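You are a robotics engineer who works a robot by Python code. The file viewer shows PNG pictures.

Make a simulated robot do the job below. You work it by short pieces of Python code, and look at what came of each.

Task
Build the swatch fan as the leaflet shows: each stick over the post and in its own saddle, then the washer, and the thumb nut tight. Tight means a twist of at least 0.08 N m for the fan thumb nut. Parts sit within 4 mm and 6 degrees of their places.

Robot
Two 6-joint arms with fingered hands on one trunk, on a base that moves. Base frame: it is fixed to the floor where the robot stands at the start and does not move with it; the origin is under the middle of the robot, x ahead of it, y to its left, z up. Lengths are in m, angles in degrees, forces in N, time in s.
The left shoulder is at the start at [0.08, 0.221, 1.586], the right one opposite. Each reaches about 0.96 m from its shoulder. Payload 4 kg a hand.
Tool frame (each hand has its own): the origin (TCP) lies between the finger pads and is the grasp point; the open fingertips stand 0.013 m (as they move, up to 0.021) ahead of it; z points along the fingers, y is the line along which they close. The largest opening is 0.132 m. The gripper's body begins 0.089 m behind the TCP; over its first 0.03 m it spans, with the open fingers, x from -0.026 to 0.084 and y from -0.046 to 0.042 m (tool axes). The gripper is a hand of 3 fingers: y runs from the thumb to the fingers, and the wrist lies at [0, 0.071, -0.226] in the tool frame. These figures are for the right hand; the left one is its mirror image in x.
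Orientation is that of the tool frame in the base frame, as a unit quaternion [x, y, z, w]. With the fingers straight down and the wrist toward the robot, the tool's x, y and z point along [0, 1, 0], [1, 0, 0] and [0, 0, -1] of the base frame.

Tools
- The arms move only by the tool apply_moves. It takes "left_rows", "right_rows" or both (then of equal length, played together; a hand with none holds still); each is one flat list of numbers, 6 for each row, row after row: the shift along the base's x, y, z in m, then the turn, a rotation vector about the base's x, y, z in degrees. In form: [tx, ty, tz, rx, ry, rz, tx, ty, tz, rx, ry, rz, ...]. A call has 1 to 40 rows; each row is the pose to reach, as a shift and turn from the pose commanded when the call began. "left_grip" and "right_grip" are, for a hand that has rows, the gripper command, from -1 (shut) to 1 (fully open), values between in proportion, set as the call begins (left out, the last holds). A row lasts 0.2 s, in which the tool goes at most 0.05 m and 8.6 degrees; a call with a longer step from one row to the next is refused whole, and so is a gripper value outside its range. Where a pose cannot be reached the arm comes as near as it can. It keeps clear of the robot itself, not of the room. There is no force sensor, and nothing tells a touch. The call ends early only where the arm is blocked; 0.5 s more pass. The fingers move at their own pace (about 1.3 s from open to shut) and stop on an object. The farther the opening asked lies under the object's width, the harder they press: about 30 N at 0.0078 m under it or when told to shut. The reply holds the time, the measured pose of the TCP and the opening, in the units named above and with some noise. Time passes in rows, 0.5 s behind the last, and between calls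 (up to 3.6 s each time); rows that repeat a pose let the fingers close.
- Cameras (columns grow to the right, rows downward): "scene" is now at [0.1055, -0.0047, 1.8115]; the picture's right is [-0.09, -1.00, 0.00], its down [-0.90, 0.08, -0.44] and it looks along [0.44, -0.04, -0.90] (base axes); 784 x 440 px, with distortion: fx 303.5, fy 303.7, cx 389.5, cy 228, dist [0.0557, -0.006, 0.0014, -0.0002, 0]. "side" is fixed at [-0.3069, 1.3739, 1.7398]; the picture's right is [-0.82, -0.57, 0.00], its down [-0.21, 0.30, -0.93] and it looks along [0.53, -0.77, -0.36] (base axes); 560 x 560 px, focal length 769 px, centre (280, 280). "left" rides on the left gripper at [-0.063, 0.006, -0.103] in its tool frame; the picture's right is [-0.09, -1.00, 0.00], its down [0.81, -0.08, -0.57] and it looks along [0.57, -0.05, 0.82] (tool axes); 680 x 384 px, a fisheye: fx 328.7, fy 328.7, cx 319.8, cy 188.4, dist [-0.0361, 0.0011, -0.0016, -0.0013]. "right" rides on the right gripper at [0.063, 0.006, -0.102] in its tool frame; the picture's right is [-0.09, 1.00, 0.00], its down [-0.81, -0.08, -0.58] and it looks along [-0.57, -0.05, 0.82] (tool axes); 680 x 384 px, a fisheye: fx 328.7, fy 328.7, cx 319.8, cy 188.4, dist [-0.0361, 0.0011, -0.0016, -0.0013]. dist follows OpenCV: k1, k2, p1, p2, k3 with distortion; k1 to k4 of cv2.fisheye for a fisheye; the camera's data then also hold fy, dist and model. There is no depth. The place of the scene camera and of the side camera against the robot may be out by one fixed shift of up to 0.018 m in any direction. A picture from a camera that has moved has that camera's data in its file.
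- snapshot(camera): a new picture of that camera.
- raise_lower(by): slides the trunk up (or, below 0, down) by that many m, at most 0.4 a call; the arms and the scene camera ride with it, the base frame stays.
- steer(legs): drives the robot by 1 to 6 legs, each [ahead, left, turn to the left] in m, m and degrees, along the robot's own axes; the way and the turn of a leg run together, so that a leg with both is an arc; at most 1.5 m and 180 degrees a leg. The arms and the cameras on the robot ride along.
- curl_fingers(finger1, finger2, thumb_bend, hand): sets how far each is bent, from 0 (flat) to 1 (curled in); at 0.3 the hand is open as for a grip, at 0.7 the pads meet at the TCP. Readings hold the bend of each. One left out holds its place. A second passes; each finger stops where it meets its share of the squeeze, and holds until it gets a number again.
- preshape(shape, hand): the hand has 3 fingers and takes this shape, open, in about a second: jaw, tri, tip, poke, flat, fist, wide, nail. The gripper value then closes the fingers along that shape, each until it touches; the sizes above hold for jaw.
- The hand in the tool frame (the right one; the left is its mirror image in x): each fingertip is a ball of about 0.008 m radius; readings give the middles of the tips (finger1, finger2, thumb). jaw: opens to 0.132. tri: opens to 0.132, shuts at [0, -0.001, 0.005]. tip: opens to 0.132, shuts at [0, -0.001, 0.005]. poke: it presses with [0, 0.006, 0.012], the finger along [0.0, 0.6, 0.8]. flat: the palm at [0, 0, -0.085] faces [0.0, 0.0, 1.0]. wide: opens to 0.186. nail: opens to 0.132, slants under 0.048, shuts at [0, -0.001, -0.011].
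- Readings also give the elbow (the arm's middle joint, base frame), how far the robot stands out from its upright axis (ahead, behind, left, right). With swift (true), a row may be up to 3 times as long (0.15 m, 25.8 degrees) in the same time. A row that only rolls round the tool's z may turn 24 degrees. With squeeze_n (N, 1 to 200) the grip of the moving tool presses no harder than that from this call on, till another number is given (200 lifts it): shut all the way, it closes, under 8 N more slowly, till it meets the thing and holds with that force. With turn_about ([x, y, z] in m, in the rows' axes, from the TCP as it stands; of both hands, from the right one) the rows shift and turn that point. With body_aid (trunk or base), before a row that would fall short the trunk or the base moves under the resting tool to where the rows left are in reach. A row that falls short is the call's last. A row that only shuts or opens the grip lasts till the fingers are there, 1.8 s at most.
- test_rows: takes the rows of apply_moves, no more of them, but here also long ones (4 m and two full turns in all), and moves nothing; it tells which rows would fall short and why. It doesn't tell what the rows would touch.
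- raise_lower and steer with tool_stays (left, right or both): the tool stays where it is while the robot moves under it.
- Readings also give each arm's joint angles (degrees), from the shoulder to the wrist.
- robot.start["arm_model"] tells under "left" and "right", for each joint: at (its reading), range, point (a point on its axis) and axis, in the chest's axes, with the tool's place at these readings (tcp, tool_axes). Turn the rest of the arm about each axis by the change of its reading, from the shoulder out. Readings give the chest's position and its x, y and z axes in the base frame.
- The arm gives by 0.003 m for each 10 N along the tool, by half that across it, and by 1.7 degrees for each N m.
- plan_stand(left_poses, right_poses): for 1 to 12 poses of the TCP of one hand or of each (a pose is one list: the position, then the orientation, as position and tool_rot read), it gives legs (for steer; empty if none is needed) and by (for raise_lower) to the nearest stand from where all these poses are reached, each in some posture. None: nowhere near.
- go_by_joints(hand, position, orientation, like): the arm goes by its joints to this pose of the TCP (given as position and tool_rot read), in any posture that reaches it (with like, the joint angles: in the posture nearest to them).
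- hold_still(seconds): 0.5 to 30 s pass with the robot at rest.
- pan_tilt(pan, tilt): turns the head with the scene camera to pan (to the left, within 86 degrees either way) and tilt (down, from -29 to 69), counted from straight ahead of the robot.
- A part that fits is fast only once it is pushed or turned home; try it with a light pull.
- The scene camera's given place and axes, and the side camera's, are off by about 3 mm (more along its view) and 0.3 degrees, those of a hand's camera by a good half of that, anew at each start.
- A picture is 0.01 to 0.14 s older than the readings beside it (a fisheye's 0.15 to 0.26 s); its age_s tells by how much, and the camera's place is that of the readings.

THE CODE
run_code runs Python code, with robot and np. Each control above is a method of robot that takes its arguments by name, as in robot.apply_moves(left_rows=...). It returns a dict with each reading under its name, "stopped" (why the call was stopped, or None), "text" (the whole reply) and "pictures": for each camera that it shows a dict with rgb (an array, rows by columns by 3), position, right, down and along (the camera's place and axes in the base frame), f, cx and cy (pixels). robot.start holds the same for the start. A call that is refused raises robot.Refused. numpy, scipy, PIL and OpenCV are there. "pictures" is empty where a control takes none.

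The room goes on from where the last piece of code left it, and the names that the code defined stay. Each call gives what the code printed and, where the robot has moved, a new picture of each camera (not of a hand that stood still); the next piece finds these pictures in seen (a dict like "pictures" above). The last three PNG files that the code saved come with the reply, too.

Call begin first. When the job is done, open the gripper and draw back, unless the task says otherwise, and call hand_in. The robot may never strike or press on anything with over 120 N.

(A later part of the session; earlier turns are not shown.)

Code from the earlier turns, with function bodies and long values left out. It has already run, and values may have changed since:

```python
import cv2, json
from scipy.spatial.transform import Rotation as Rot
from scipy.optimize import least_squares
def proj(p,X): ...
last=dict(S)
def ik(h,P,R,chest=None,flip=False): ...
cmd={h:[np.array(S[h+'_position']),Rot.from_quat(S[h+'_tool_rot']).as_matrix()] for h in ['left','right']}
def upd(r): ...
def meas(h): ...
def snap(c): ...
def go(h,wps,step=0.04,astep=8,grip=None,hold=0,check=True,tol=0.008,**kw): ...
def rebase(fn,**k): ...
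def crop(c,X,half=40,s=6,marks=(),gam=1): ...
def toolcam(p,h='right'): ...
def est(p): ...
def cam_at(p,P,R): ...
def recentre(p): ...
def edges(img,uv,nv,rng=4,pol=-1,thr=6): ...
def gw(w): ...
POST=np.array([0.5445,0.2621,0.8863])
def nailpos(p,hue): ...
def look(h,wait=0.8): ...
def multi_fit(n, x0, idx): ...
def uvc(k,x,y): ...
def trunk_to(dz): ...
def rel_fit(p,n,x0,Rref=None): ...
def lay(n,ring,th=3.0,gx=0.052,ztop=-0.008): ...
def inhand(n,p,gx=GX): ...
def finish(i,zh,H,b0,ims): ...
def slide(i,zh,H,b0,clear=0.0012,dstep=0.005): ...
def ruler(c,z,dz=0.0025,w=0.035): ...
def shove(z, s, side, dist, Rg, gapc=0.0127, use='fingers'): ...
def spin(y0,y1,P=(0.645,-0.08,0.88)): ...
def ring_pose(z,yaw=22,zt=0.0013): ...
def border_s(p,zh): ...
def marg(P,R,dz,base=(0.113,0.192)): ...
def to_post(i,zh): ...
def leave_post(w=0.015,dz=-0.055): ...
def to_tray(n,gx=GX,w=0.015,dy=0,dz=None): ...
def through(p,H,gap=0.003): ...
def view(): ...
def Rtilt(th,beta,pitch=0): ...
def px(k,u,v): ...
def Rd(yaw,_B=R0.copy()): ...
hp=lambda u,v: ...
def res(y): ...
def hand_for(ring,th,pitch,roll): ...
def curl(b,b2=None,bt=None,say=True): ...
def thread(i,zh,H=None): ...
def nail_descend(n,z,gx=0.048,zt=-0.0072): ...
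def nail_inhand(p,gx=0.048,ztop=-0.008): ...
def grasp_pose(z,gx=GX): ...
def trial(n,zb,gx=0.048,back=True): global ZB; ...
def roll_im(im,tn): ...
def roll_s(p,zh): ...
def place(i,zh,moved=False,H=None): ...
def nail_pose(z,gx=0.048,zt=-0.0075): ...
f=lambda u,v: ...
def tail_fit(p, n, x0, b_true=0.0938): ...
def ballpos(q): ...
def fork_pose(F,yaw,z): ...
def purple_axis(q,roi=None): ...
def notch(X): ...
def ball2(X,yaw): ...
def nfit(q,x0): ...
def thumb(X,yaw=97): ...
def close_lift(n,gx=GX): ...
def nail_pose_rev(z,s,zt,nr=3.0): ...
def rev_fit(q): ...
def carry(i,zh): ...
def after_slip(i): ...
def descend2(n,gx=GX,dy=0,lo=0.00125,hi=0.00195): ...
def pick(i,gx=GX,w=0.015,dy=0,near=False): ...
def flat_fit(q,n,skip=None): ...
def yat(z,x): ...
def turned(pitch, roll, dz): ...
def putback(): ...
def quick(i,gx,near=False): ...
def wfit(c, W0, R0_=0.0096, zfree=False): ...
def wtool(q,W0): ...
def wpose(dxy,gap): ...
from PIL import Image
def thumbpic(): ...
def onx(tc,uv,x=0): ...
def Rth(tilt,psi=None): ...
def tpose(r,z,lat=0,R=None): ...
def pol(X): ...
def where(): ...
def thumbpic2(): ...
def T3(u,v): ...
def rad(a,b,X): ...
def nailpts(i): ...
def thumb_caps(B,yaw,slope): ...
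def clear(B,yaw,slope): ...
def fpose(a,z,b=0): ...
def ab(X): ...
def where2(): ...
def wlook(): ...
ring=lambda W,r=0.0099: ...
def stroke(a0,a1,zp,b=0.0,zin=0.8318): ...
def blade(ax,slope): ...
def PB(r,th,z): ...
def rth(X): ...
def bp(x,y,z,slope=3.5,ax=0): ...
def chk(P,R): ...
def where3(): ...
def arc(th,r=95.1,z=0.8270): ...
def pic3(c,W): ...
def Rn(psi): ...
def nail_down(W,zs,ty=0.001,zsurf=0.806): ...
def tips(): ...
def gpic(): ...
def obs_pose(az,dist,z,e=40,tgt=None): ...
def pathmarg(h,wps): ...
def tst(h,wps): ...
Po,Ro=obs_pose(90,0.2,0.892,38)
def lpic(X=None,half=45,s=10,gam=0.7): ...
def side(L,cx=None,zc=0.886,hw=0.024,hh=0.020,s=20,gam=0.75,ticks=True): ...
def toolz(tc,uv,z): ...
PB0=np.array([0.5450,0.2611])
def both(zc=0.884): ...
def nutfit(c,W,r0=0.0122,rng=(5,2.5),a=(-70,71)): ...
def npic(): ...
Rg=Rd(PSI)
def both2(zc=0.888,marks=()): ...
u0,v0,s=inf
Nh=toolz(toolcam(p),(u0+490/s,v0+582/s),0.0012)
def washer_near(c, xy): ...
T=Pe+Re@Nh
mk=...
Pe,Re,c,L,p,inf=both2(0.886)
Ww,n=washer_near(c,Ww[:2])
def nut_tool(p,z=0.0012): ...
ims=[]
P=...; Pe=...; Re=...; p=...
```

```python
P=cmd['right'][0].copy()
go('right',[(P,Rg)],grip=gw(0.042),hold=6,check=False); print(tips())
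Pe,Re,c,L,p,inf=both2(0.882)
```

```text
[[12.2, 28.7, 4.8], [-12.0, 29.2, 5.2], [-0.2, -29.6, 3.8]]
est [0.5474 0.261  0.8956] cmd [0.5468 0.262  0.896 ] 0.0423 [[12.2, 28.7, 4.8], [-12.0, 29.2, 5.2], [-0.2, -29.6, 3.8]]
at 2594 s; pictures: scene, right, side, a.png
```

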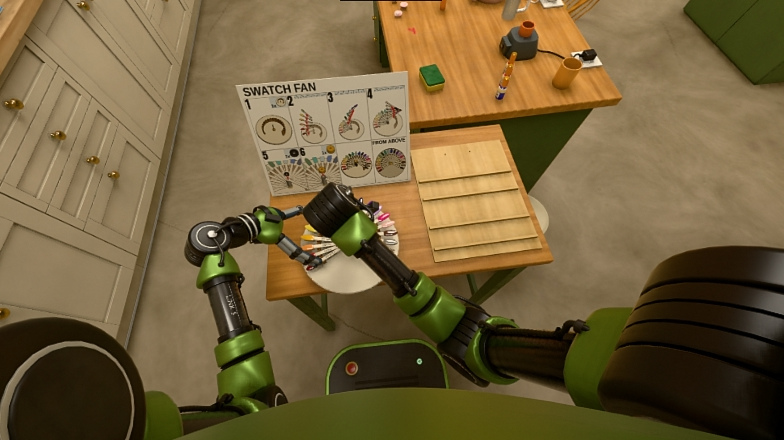

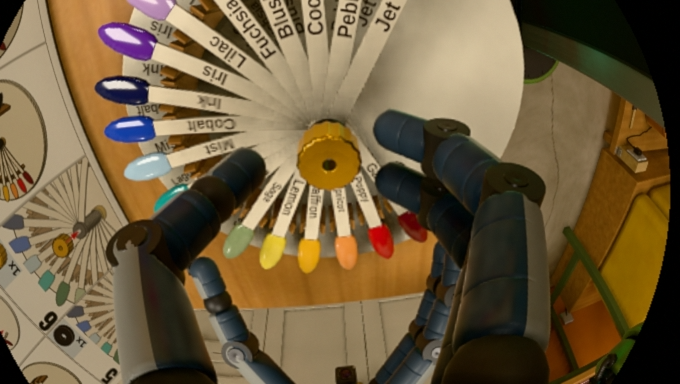

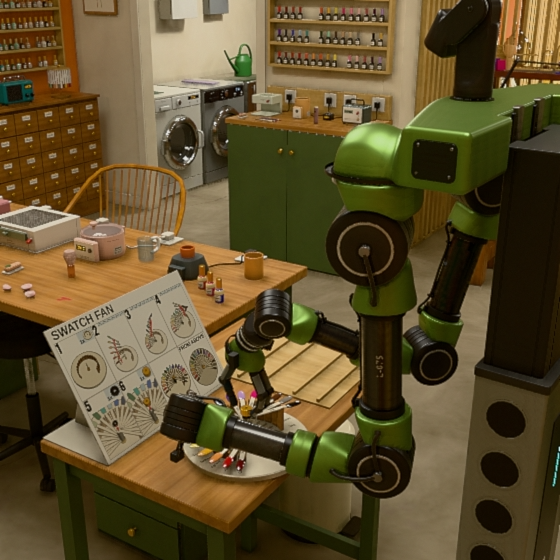

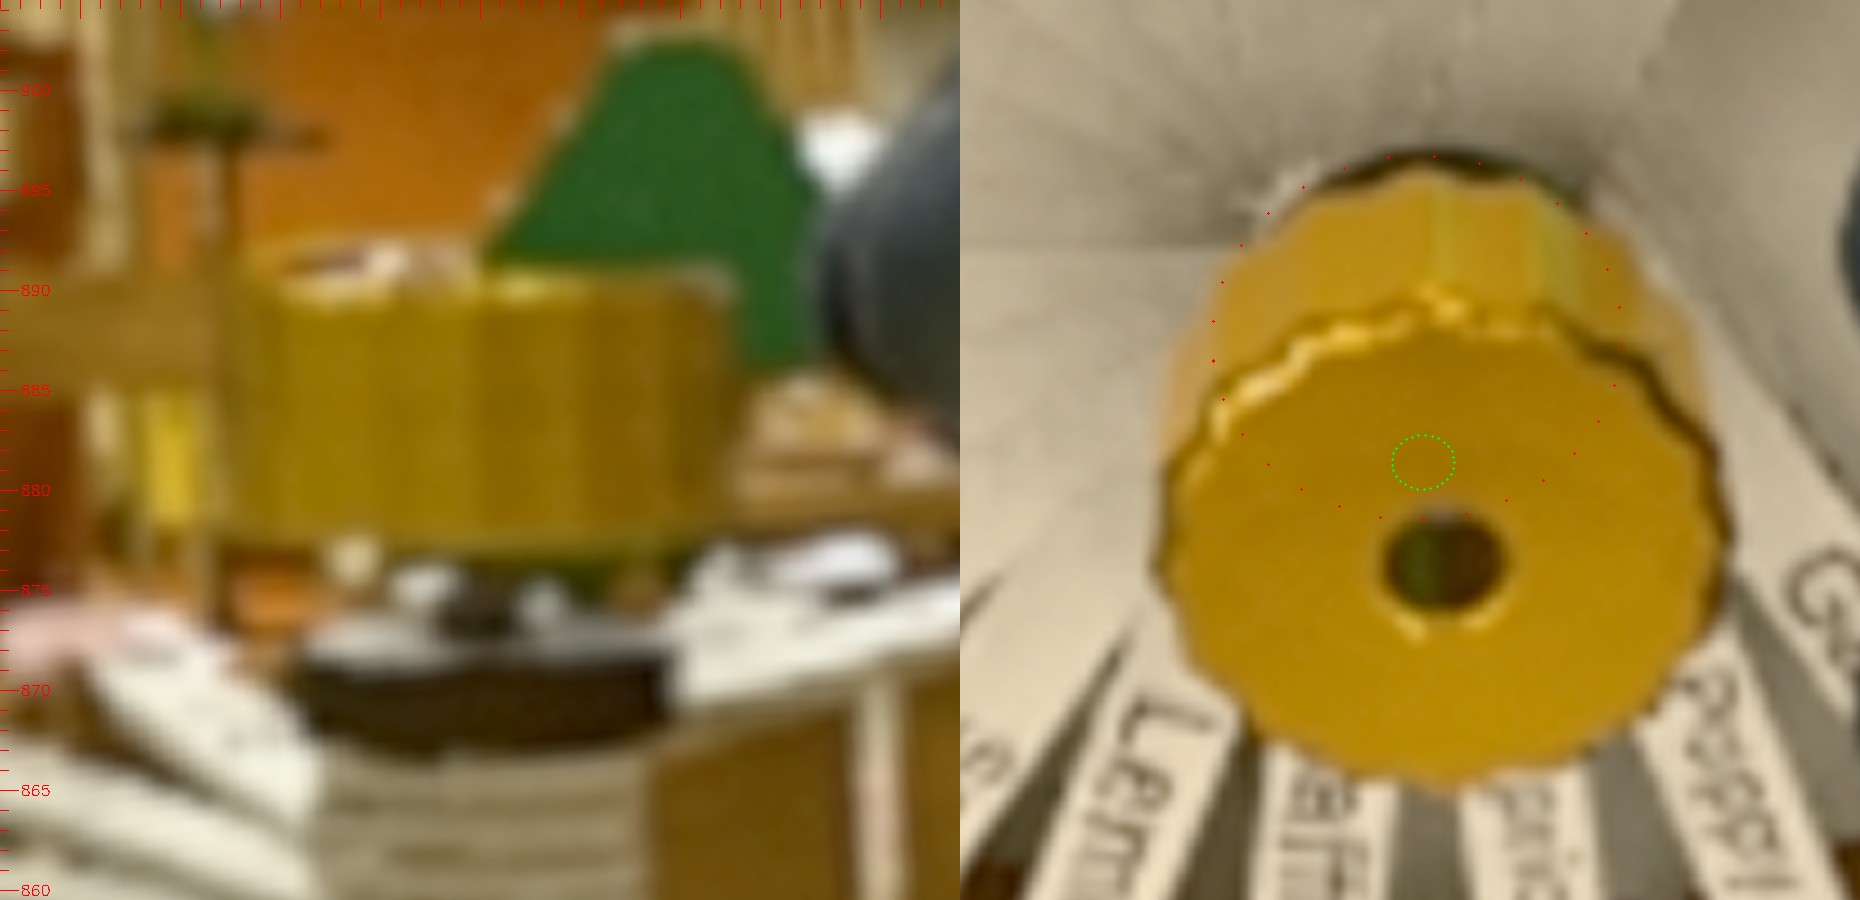

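```python
go('right',[(cmd['right'][0]+[0,0,0.035],Rg)],step=0.008)
for dz in (0,-0.03,-0.06,-0.1):
    ch=np.array([0.113,0.192,1.585+dz])
    print(dz,[round(marg(np.r_[POST[:2],0.89],Rd(psi),dz)) for psi in range(200,-161,-20)],'left',round(ik('left',Po,Ro,chest=ch,flip=True)[1]))
```

```text
0 [25, 52, 48, 36, 26, 18, 12, 10, 9, 10, 12, 17, 25, 36, 48, 53, 27, -7, 25] left 57
-0.03 [23, 48, 44, 32, 21, 12, 6, 2, 1, 2, 5, 11, 20, 31, 43, 50, 25, -7, 23] left 54
-0.06 [21, 45, 40, 28, 16, 7, 0, -5, -6, -5, -1, 6, 16, 27, 39, 47, 22, -7, 21] left 50
-0.1 [18, 42, 34, 22, 11, 1, -7, -12, -14, -12, -7, 0, 10, 22, 34, 43, 20, -7, 18] left 47
at 2596 s; pictures: scene, right, side
```

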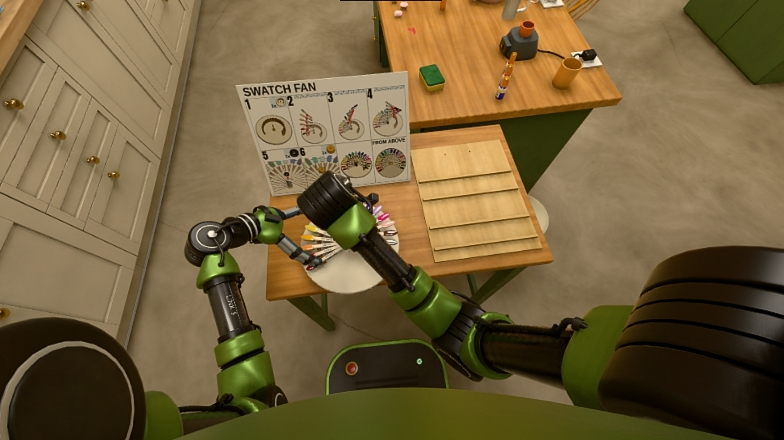

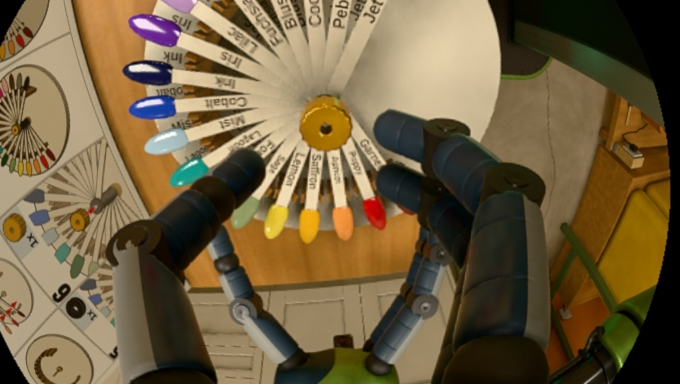

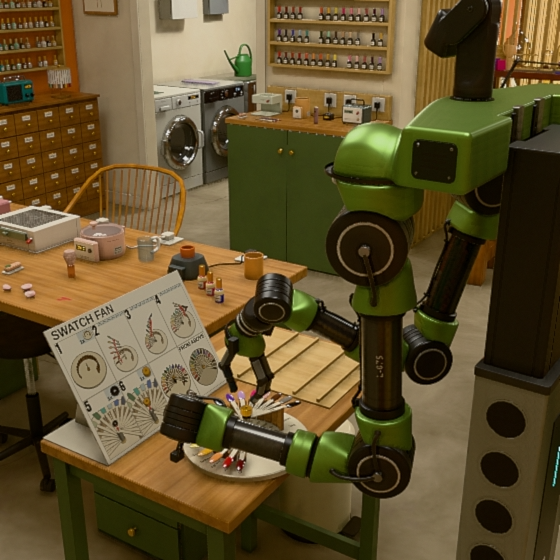

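```python
r=rebase(robot.raise_lower,by=0.205,tool_stays='both'); upd(robot.hold_still(seconds=0.8)); print(r['text'][:150],last['trunk travel left (down, up)'])
print(recentre(look('right')),meas('left')[0]-Po,last['left_joint angles'])
NH=np.array([0,0.003,0.0])   # where the nut's axis sits in the tool frame when gripped
AX=np.array([0.5441,0.2618])
def spose(psi,z,corr=None):
    R=Rd(psi); P=np.r_[AX,z]-R@NH
    if corr is not None: P[:2]+=corr(psi)
    return P,R
go('right',[spose(190,0.912)],step=0.008,astep=5)
print(tst('right',[spose(a,0.912) for a in range(182,-100,-8)]))
```

```text
time_s: 2599.5
left_position: [0.5501, 0.3422, 0.8779]
left_tool_rot: [-0.634, 0.636, -0.311, -0.311]
left_gripper_width: 0.1316
left_shape: jaw
left_ [-0.833, 0.007]
[ 0.     -0.0002 -0.001 ] [-0.0003  0.0001  0.0001] [20.1, -3.0, 0.0, 66.8, -107.4, 55.9, -40.8]
: row 32, 33, 34, 35, 36, 37, 38, 39, 40 (row 32: joint 6 at its end (1 is at the shoulder); short by 0
at 2602 s; pictures: scene, right, side
```

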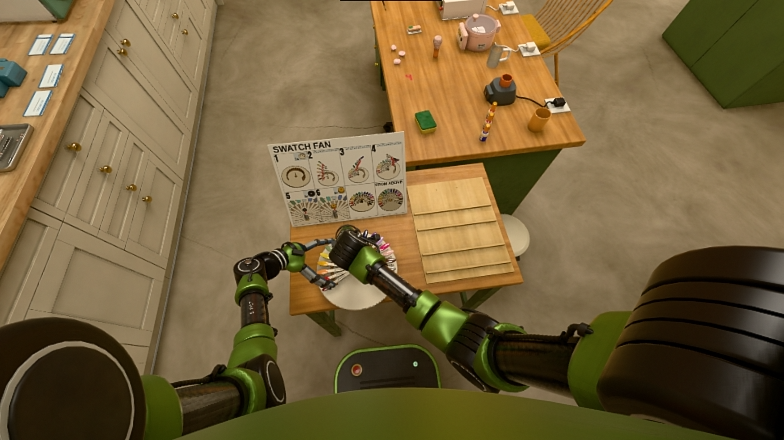

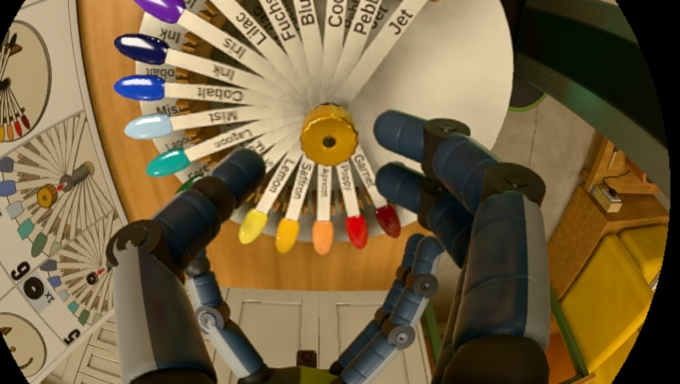

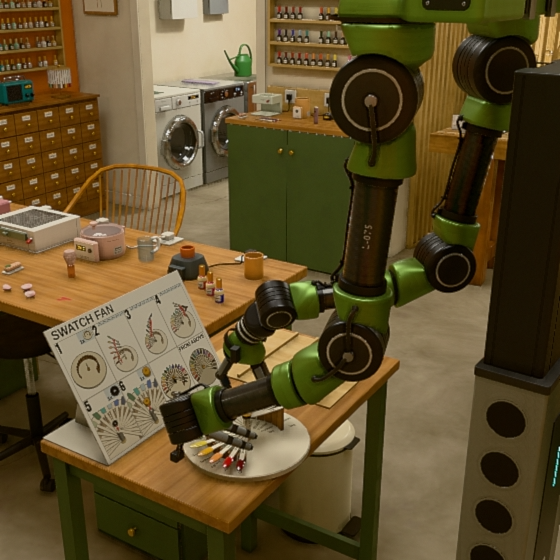

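```python
ZN=0.8924
def nut_now(zn=None):
    zn=ZN if zn is None else zn
    p=look('right'); Pe,Re=est(p); c=cam_at(p,Pe,Re); X,sc_=nutfit(c,np.r_[AX,zn]); return Re.T@(X-Pe),X,Pe,Re,c,sc_
go('right',[spose(190,0.892)],step=0.005)
print(tst('right',[spose(a,0.892) for a in range(183,60,-7)]))
D=[]
prev=190
for psi in (190,166,142,118,94,70):
    if psi!=prev: go('right',[spose(a,0.892) for a in np.arange(prev-6,psi-0.1,-6)],step=0.01)
    prev=psi
    t,X,Pe,Re,c,sc_=nut_now(); e=Re@(t-[NH[0],NH[1],t[2]]); D.append((psi,*e[:2],Pe[2]-0.892))
    print(psi,'tool',(t*1000).round(1),'world',X,'err',(e*1000).round(1),'est-cmd',((Pe-cmd['right'][0])*1000).round(1),round(sc_),last['trunk travel left (down, up)'][1])
```

```text
OK
190 tool [-0.6  3.4 -0.2] world [0.5449 0.2618 0.8924] err [-0.5  0.5 -0. ] est-cmd [ 1.3 -0.5  0.2] 167 0.007
166 tool [-1.   3.3  0. ] world [0.5453 0.2628 0.8924] err [ 0.   1.1 -0. ] est-cmd [ 1.2 -0.1  0.4] 143 0.007
142 tool [-0.4  3.3  0.3] world [0.5445 0.2622 0.8924] err [-0.   0.5 -0. ] est-cmd [ 0.4 -0.1  0.7] 130 0.007
118 tool [ 0.3  3.2 -0.2] world [0.5453 0.262  0.8924] err [-0.3  0.   0. ] est-cmd [1.5 0.2 0.2] 183 0.007
94 tool [-0.1  2.7  0.6] world [0.5449 0.2618 0.8924] err [ 0.1 -0.3  0. ] est-cmd [0.7 0.3 1. ] 225 0.007
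70 tool [ 1.2  2.6 -1.4] world [0.5443 0.262  0.8924] err [-1.3  0.   0. ] est-cmd [ 1.5  0.2 -0.9] 215 0.007
at 2615 s; pictures: scene, right, side
```

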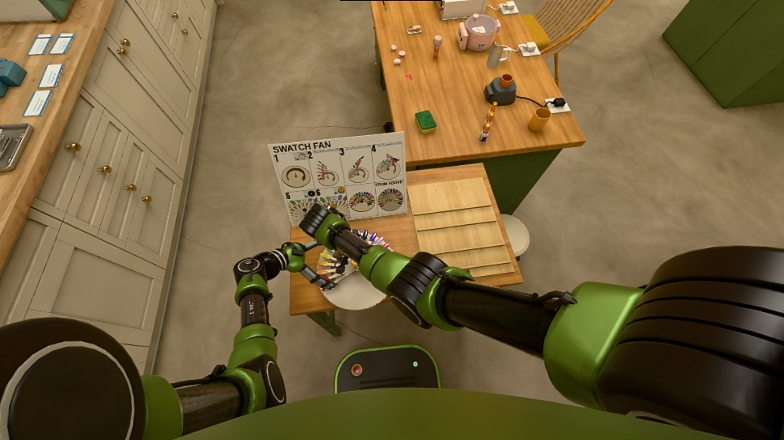

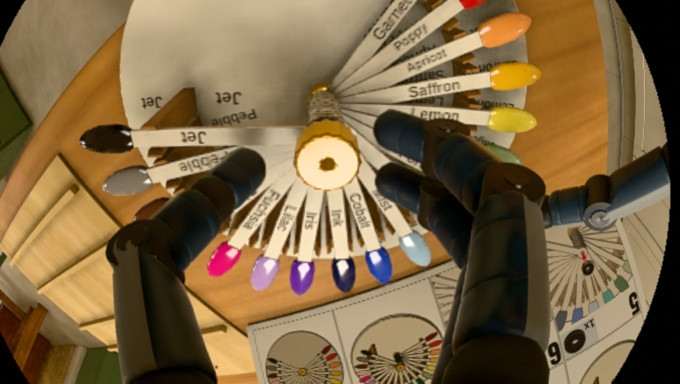

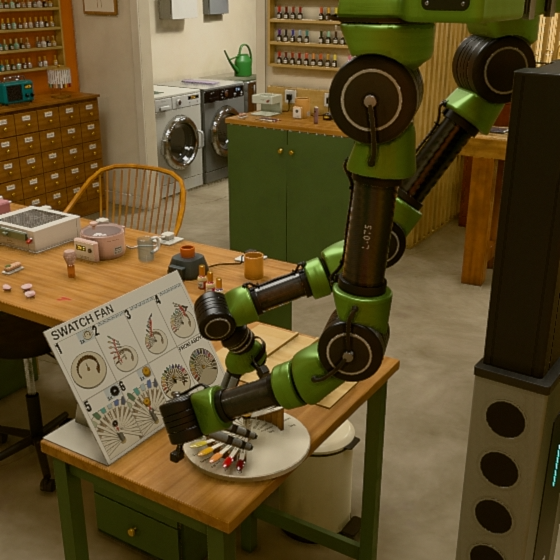

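```python
AX=AX+[-0.0002,0.0003]
def turn(a0,a1,z0,z1=None,da=6,**kw):
    z1=z0 if z1 is None else z1; n=int(np.ceil(abs(a1-a0)/da))
    go('right',[spose(a0+(a1-a0)*k/n,z0+(z1-z0)*k/n) for k in range(1,n+1)],step=0.02,astep=8.5,**kw)
turn(70,190,0.892,da=8)
Lref=snap('left')
def lside(L=None,**k):
    L=snap('left') if L is None else L; M=dict(Lref); M['rgb']=L['rgb']; return side(M,**{**dict(zc=0.879,hh=0.016,hw=0.02,s=15),**k}),L
def shift(L,box):
    u0,v0,u1,v1=box; a=Lref['rgb'][v0:v1,u0:u1].astype(np.float32).mean(2); b=L['rgb'][v0:v1,u0:u1].astype(np.float32).mean(2)
    (dx,dy),_=cv2.phaseCorrelate(a,b,cv2.createHanningWindow(a.shape[::-1],cv2.CV_32F)); return round(dx,1),round(dy,1)
def stand_state(L): return 'near nails',shift(L,(200,0,420,60)),'stack',shift(L,(280,100,335,160)),'leaflet',shift(L,(560,100,640,200))
def screw(z,dz=0.0005,F=8,a0=190,a1=70):
    go('right',[spose(a0,z)],grip=-1,squeeze_n=F,hold=6,check=False); w0=last['right_gripper_width']; t0=tips()
    turn(a0,a1,z-0.0003,z-0.0003-dz,check=False); w1=last['right_gripper_width']; t1=tips(); P,R=meas('right')
    print('grip',w0,t0,'->',w1,t1,'lag',((P-cmd['right'][0])*1000).round(1),np.degrees(Rot.from_matrix(R@cmd['right'][1].T).as_rotvec()).round(1))
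    go('right',[spose(a1,z-dz)],grip=gw(0.040),hold=4,check=False)
    turn(a1,a0,z-dz,da=8,check=False); upd(robot.hold_still(seconds=0.5))
    im,L=lside(); print(stand_state(L)); return im
ims=[lside(Lref)[0]]
ims.append(screw(0.8912))
print(nut_now()[:2])
Image.fromarray(np.hstack(ims)).save('a.png')
```

```text
grip 0.0183 [[12.4, 18.5, 5.0], [-11.6, 19.0, 5.2], [0.2, -15.6, 3.2]] -> 0.0189 [[12.3, 16.7, 4.9], [-12.3, 17.3, 4.8], [0.1, -16.9, 4.1]] lag [-1.4  0.   1.1] [-0.1  0.1 -0. ]
('near nails', (1.0, -0.2), 'stack', (0.5, -0.3), 'leaflet', (0.0, -0.1))
(array([-0.0006,  0.0035, -0.0019]), array([0.5443, 0.2629, 0.8924]))
at 2633 s; pictures: scene, right, side, a.png
```

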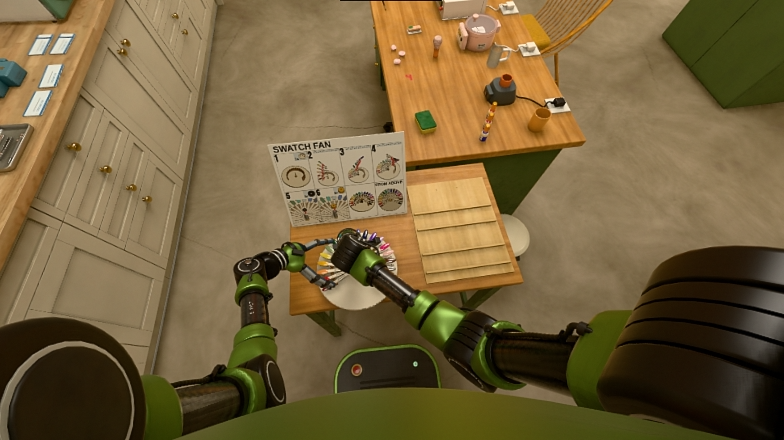

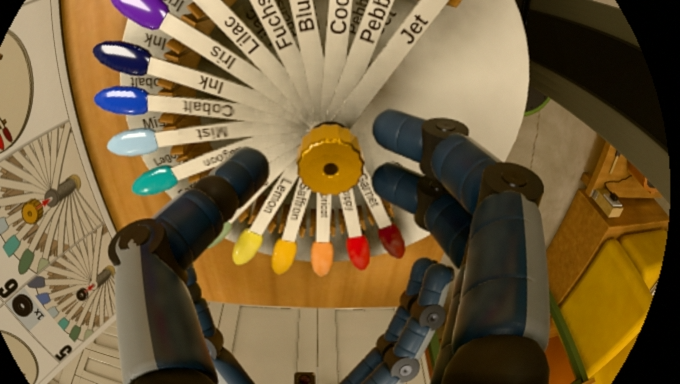

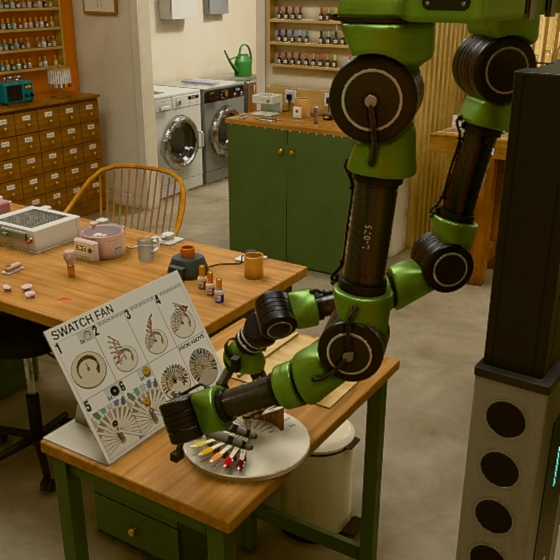

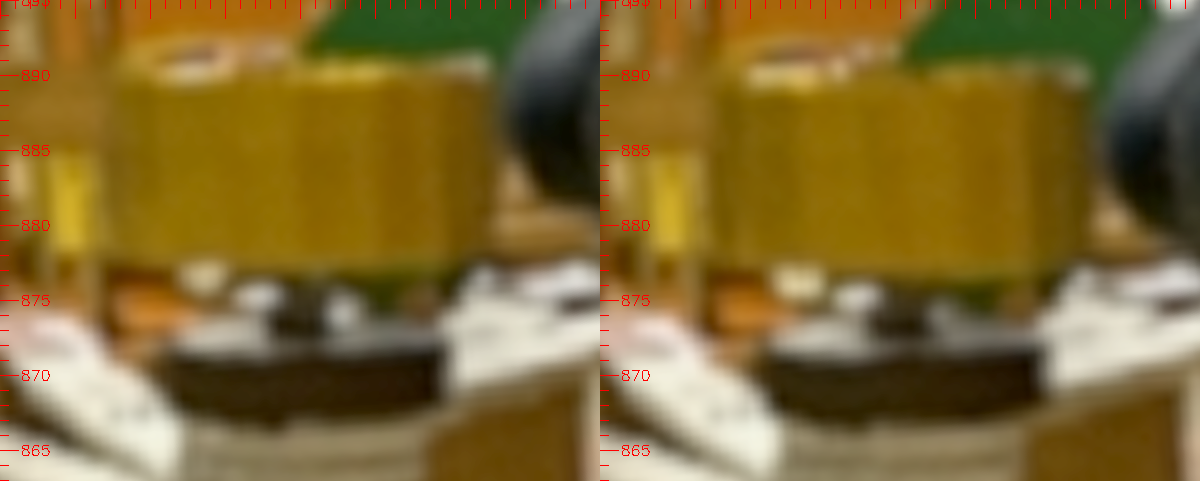

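```python
def heights(L):
    M=dict(Lref); M['rgb']=L['rgb']; im=side(M,zc=0.879,hh=0.016,hw=0.02,s=10,gam=1,ticks=False).astype(float); z=895-np.arange(im.shape[0])/10
    # nut bottom: yellow falls off against the dark background right of the post; washer foot: dark to light
    col=im[:,270:300].mean(1); rg=col[:,0]
    top=im[:,255:285].mean(1); y=top[:,0]-top[:,1]*0.7
    g=np.gradient(cv2.GaussianBlur(y[:,None],(1,0),0.1,sigmaY=3)[:,0]); k=np.argmax(g[:110])
    w=im[:,170:240].mean((1,2)); gw_=np.gradient(cv2.GaussianBlur(w[:,None],(1,0),0.1,sigmaY=3)[:,0]); kw=250+np.argmax(gw_[250:])
    return round(z[k],1),round(z[kw],1)
print(heights(Lref),heights(snap('left')))
z=0.8907; ims=[]
for k in range(3):
    ims.append(screw(z,0.0004)); z-=0.0004; print('   heights',heights(snap('left')))
print(nut_now(0.8908)[:2])
Image.fromarray(np.hstack(ims)).save('a.png')
```

```text
(891.0, 866.4) (890.9, 866.4)
grip 0.0179 [[10.8, 18.2, 5.6], [-11.7, 19.7, 4.8], [0.5, -15.5, 4.3]] -> 0.0186 [[11.9, 16.9, 4.5], [-11.7, 18.4, 4.7], [-0.2, -16.4, 2.9]] lag [ 1.2 -0.1 -0.7] [-0.5 -0.   0.2]
('near nails', (0.9, -0.2), 'stack', (0.4, -0.2), 'leaflet', (0.0, -0.1))
   heights (890.5, 866.4)
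grip 0.0177 [[12.1, 18.2, 4.9], [-12.3, 18.1, 4.1], [-1.1, -16.8, 4.3]] -> 0.0179 [[12.1, 18.2, 4.9], [-11.6, 17.1, 4.9], [-1.1, -16.8, 4.3]] lag [ 0.  -0.8  1. ] [-0.4 -0.1 -0.1]
('near nails', (0.9, -0.1), 'stack', (0.5, -0.2), 'leaflet', (0.0, -0.2))
   heights (890.1, 866.5)
grip 0.0182 [[12.5, 17.8, 5.1], [-12.3, 16.9, 5.4], [0.0, -16.0, 3.2]] -> 0.0185 [[12.4, 16.9, 5.7], [-12.1, 17.8, 5.6], [-0.5, -17.1, 2.3]] lag [0.4 0.5 0.8] [-0.3  0.4 -0. ]
('near nails', (0.8, -0.2), 'stack', (0.2, -0.1), 'leaflet', (-0.0, -0.1))
   heights (890.0, 866.4)
(array([-0.0012,  0.0031, -0.0006]), array([0.5447, 0.2629, 0.8908]))
at 2675 s; pictures: scene, side, a.png
```

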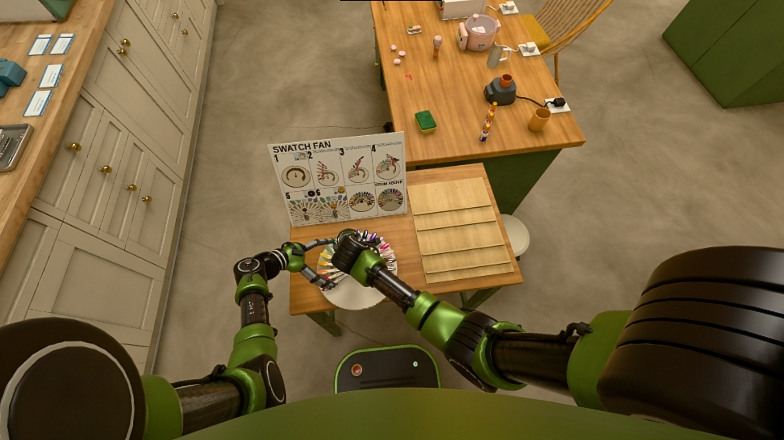

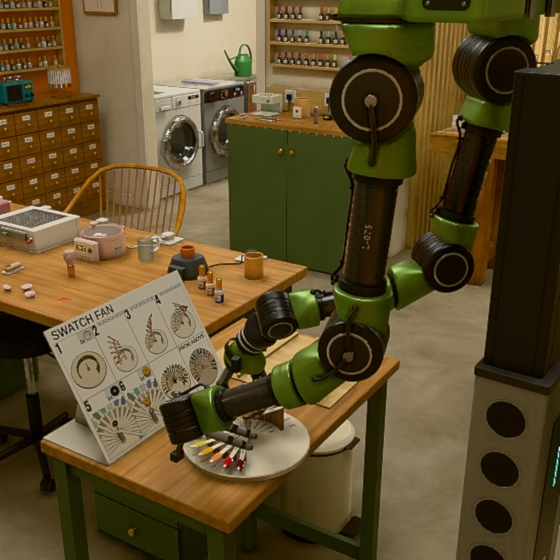

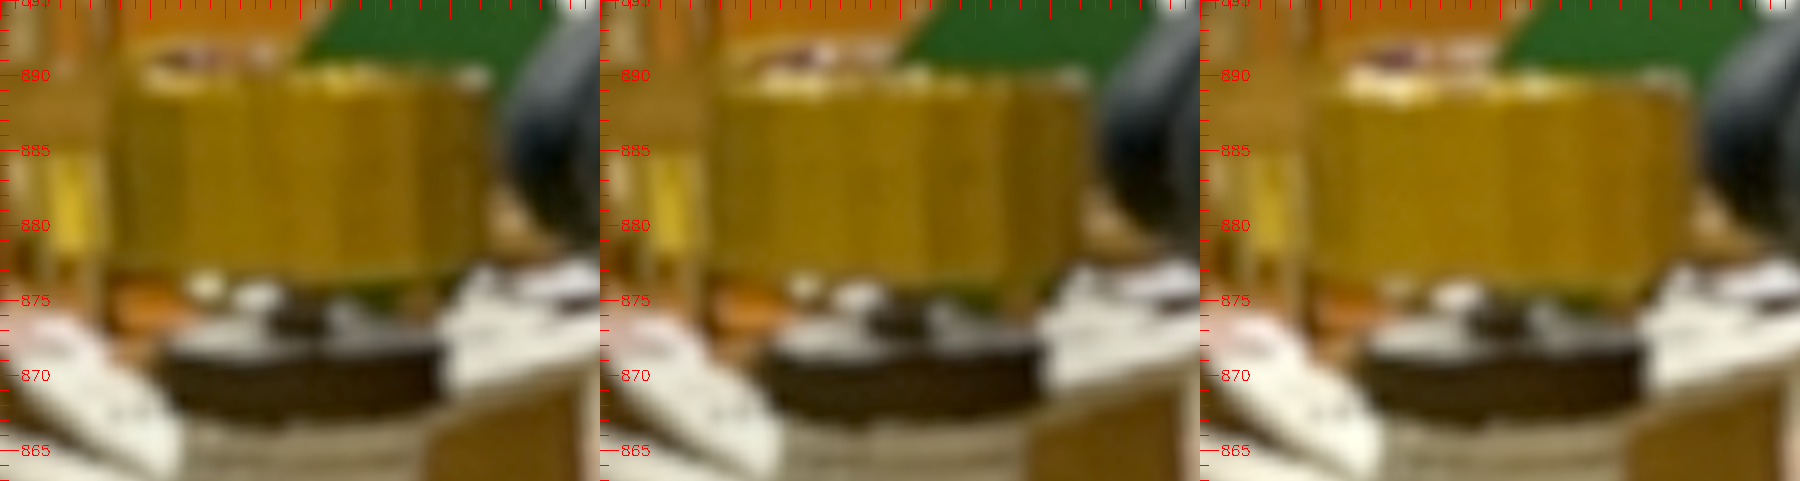

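```python
def screw2(z,F=8,a0=190,a1=70,sub=20,dz=0.0003):
    s0=np.array(shift(snap('left'),(200,0,420,60)))
    go('right',[spose(a0,z)],grip=-1,squeeze_n=F,hold=6,check=False); a=a0; moved=False
    while a>a1:
        b=max(a1,a-sub); zz=lambda x:z-0.0002-dz*(a0-x)/120
        turn(a,b,zz(a),zz(b),da=7,check=False); a=b
        s=np.array(shift(snap('left'),(200,0,420,60)))-s0
        if np.abs(s).max()>5: moved=True; print('STAND MOVED at',a,s); break
    w=last['right_gripper_width']
    go('right',[spose(a,z-dz)],grip=gw(0.040),hold=4,check=False)
    turn(a,a0,z-dz,da=8,check=False); upd(robot.hold_still(seconds=0.5))
    im,L=lside(); print('w',w,stand_state(L),'heights',heights(L)); return im,moved
z=0.8897; ims=[]
for k in range(6):
    im,moved=screw2(z); ims.append(im); z-=0.0003
    if moved: break
print(nut_now(0.8892)[:2])
while len(ims)<6: ims.append(ims[-1]*0)
Image.fromarray(np.vstack([np.hstack(ims[:3]),np.hstack(ims[3:])])).save('a.png')
```

```text
w 0.0179 ('near nails', (1.1, -0.2), 'stack', (0.6, -0.2), 'leaflet', (0.1, -0.1)) heights (889.9, 866.5)
w 0.0176 ('near nails', (1.1, -0.1), 'stack', (0.4, 0.0), 'leaflet', (0.0, -0.1)) heights (889.4, 866.4)
w 0.0192 ('near nails', (0.9, -0.0), 'stack', (0.1, 0.0), 'leaflet', (-0.0, -0.0)) heights (889.2, 866.4)
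w 0.0183 ('near nails', (1.0, 0.0), 'stack', (0.2, 0.0), 'leaflet', (0.0, -0.0)) heights (889.2, 866.4)
w 0.0194 ('near nails', (1.2, -0.1), 'stack', (0.6, -0.2), 'leaflet', (0.0, -0.1)) heights (888.8, 866.5)
w 0.0179 ('near nails', (1.2, -0.1), 'stack', (0.4, -0.1), 'leaflet', (-0.0, -0.1)) heights (888.3, 866.5)
(array([-0.0015,  0.0034,  0.0015]), array([0.5443, 0.2629, 0.8892]))
at 2770 s; pictures: scene, side, a.png
```

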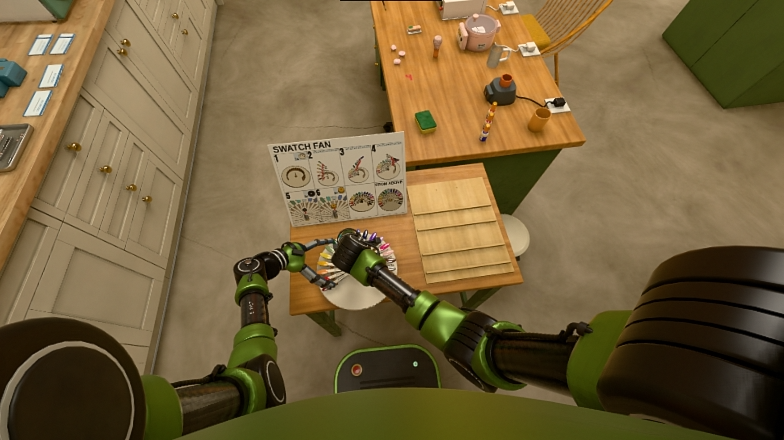

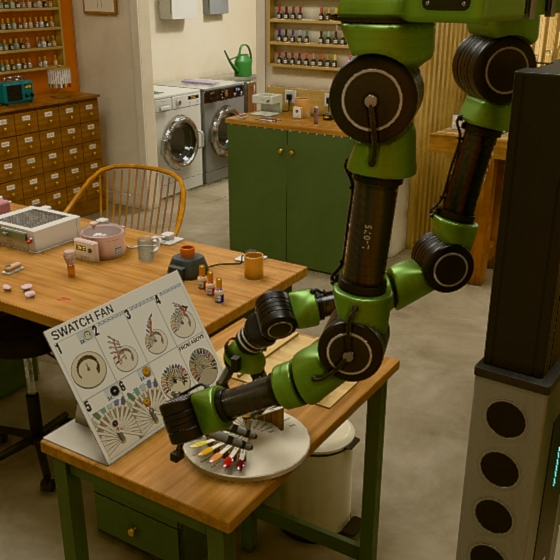

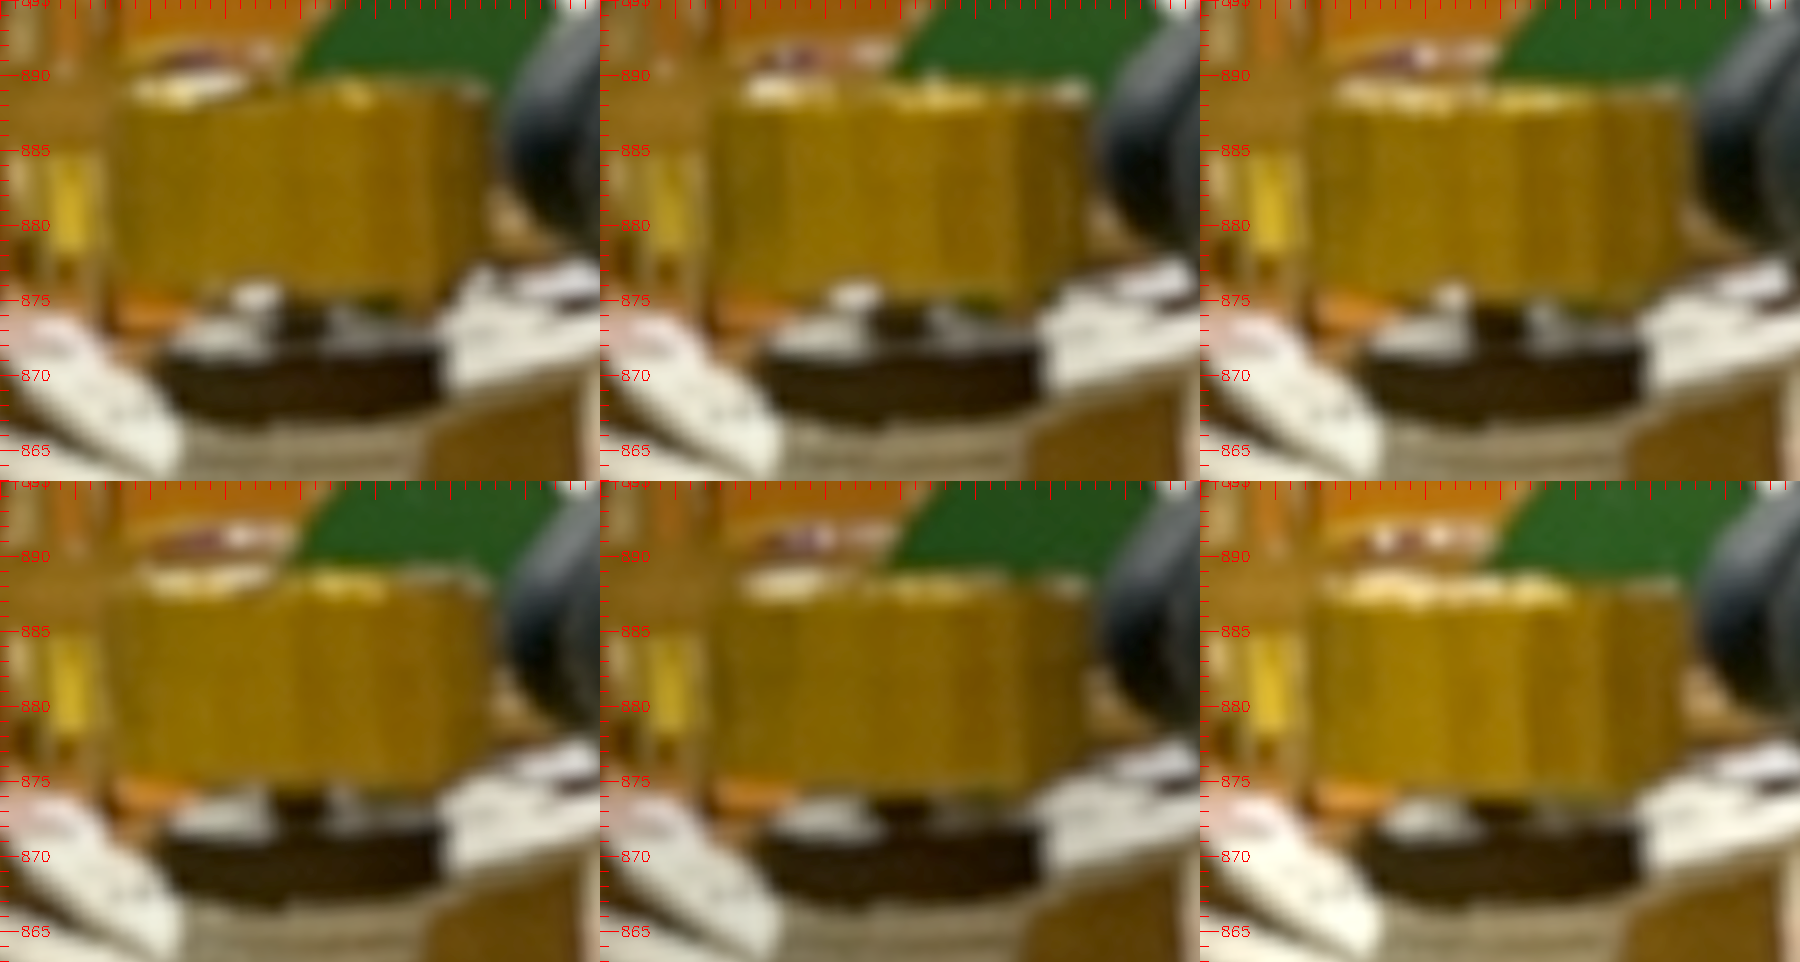

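```python
ims=[]; z=0.8882
for k in range(8):
    im,moved=screw2(z,dz=0.00027); ims.append(im); z=max(z-0.00027,0.887)
    if moved: break
print(nut_now(0.8872)[:2])
ims=ims[-6:]
while len(ims)<6: ims.append(ims[-1]*0)
Image.fromarray(np.vstack([np.hstack(ims[:3]),np.hstack(ims[3:])])).save('a.png')
```

```text
w 0.0184 ('near nails', (1.2, -0.0), 'stack', (0.2, 0.0), 'leaflet', (-0.0, -0.0)) heights (888.3, 866.4)
w 0.0181 ('near nails', (1.3, -0.0), 'stack', (0.5, -0.2), 'leaflet', (-0.0, -0.1)) heights (888.2, 866.4)
w 0.0181 ('near nails', (6.2, -0.4), 'stack', (2.7, -0.0), 'leaflet', (0.0, -0.1)) heights (888.2, 866.4)
w 0.0192 ('near nails', (6.2, -0.5), 'stack', (2.8, 0.1), 'leaflet', (0.1, -0.1)) heights (888.2, 866.4)
w 0.0185 ('near nails', (6.1, -0.4), 'stack', (2.5, 0.1), 'leaflet', (0.0, -0.0)) heights (888.2, 866.5)
w 0.0187 ('near nails', (6.4, -0.6), 'stack', (3.2, -0.1), 'leaflet', (0.1, -0.1)) heights (888.1, 866.4)
w 0.0201 ('near nails', (6.2, -0.3), 'stack', (2.7, 0.3), 'leaflet', (-0.0, -0.1)) heights (888.2, 866.4)
w 0.0164 ('near nails', (6.3, -0.4), 'stack', (2.7, 0.2), 'leaflet', (0.0, -0.1)) heights (888.2, 866.4)
(array([-0.0026,  0.0015,  0.0045]), array([0.5461, 0.2641, 0.8872]))
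at 2899 s; pictures: scene, side, a.png
```

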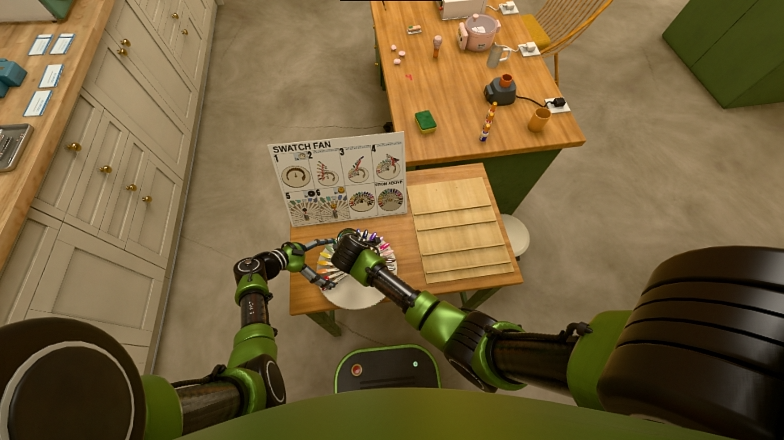

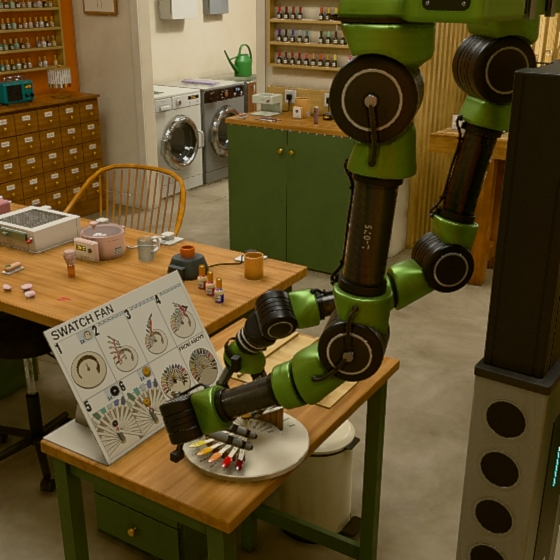

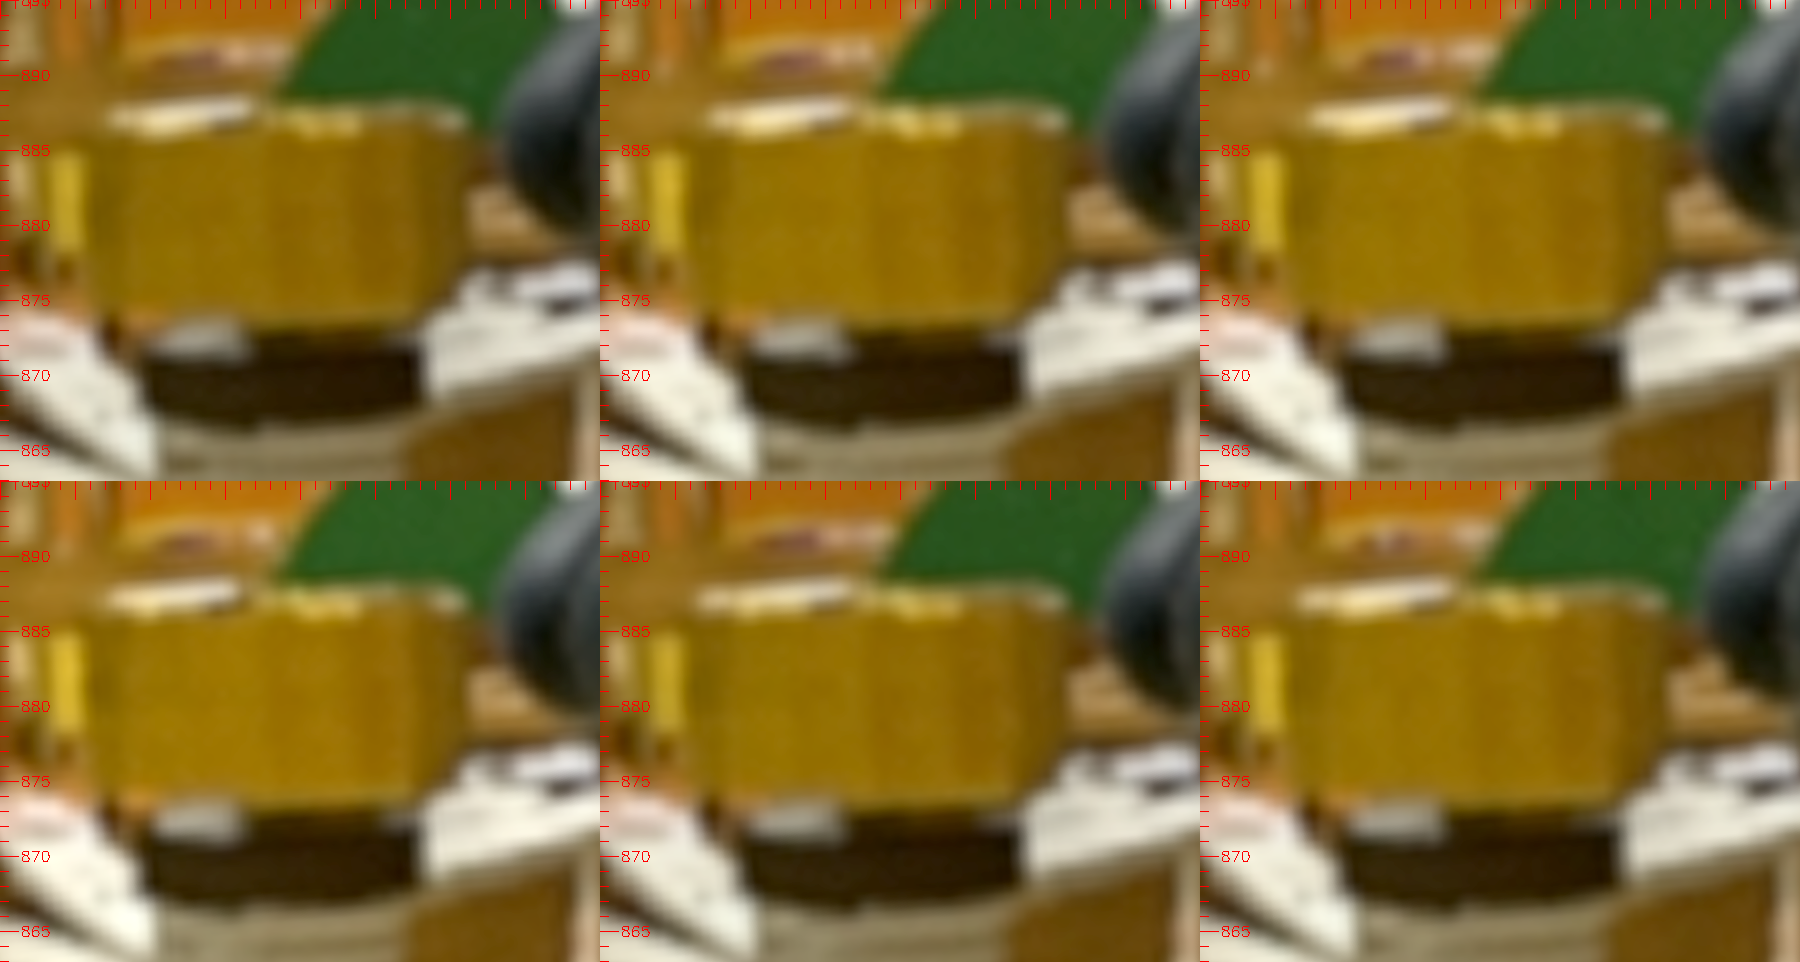

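```python
go('right',[spose(190,0.95)],step=0.01)
Pc,Rc_=obs_pose(90,0.155,0.8755,22,tgt=np.r_[AX+[0.0016,0],0]); print(Pc,ik('left',Pc,Rc_,flip=True)[1],tst('left',[(Pc,Rc_)]))
Pa,Ra=obs_pose(90,0.2,0.885,22)
go('left',[(Pa,Ra),(Pc,Rc_)],step=0.01,astep=3); upd(robot.hold_still(seconds=0.8))
acc=[snap('left') for k in range(6)]; L=dict(acc[0]); L['rgb']=np.mean([a['rgb'] for a in acc],0).astype(np.uint8)
Image.fromarray(side(L,cx=np.r_[AX+[0.0016,0],0],zc=0.872,hh=0.022,hw=0.026,s=22,gam=0.65)).save('a.png')
Image.fromarray(side(L,cx=np.r_[AX+[0.0016,0],0],zc=0.855,hh=0.04,hw=0.12,s=7.5,gam=0.8,ticks=False)).save('b.png')
```

```text
[0.5515 0.298  0.8953] 51.26416554017186 OK
at 2905 s; pictures: scene, right, left, side, a.png, b.png
```

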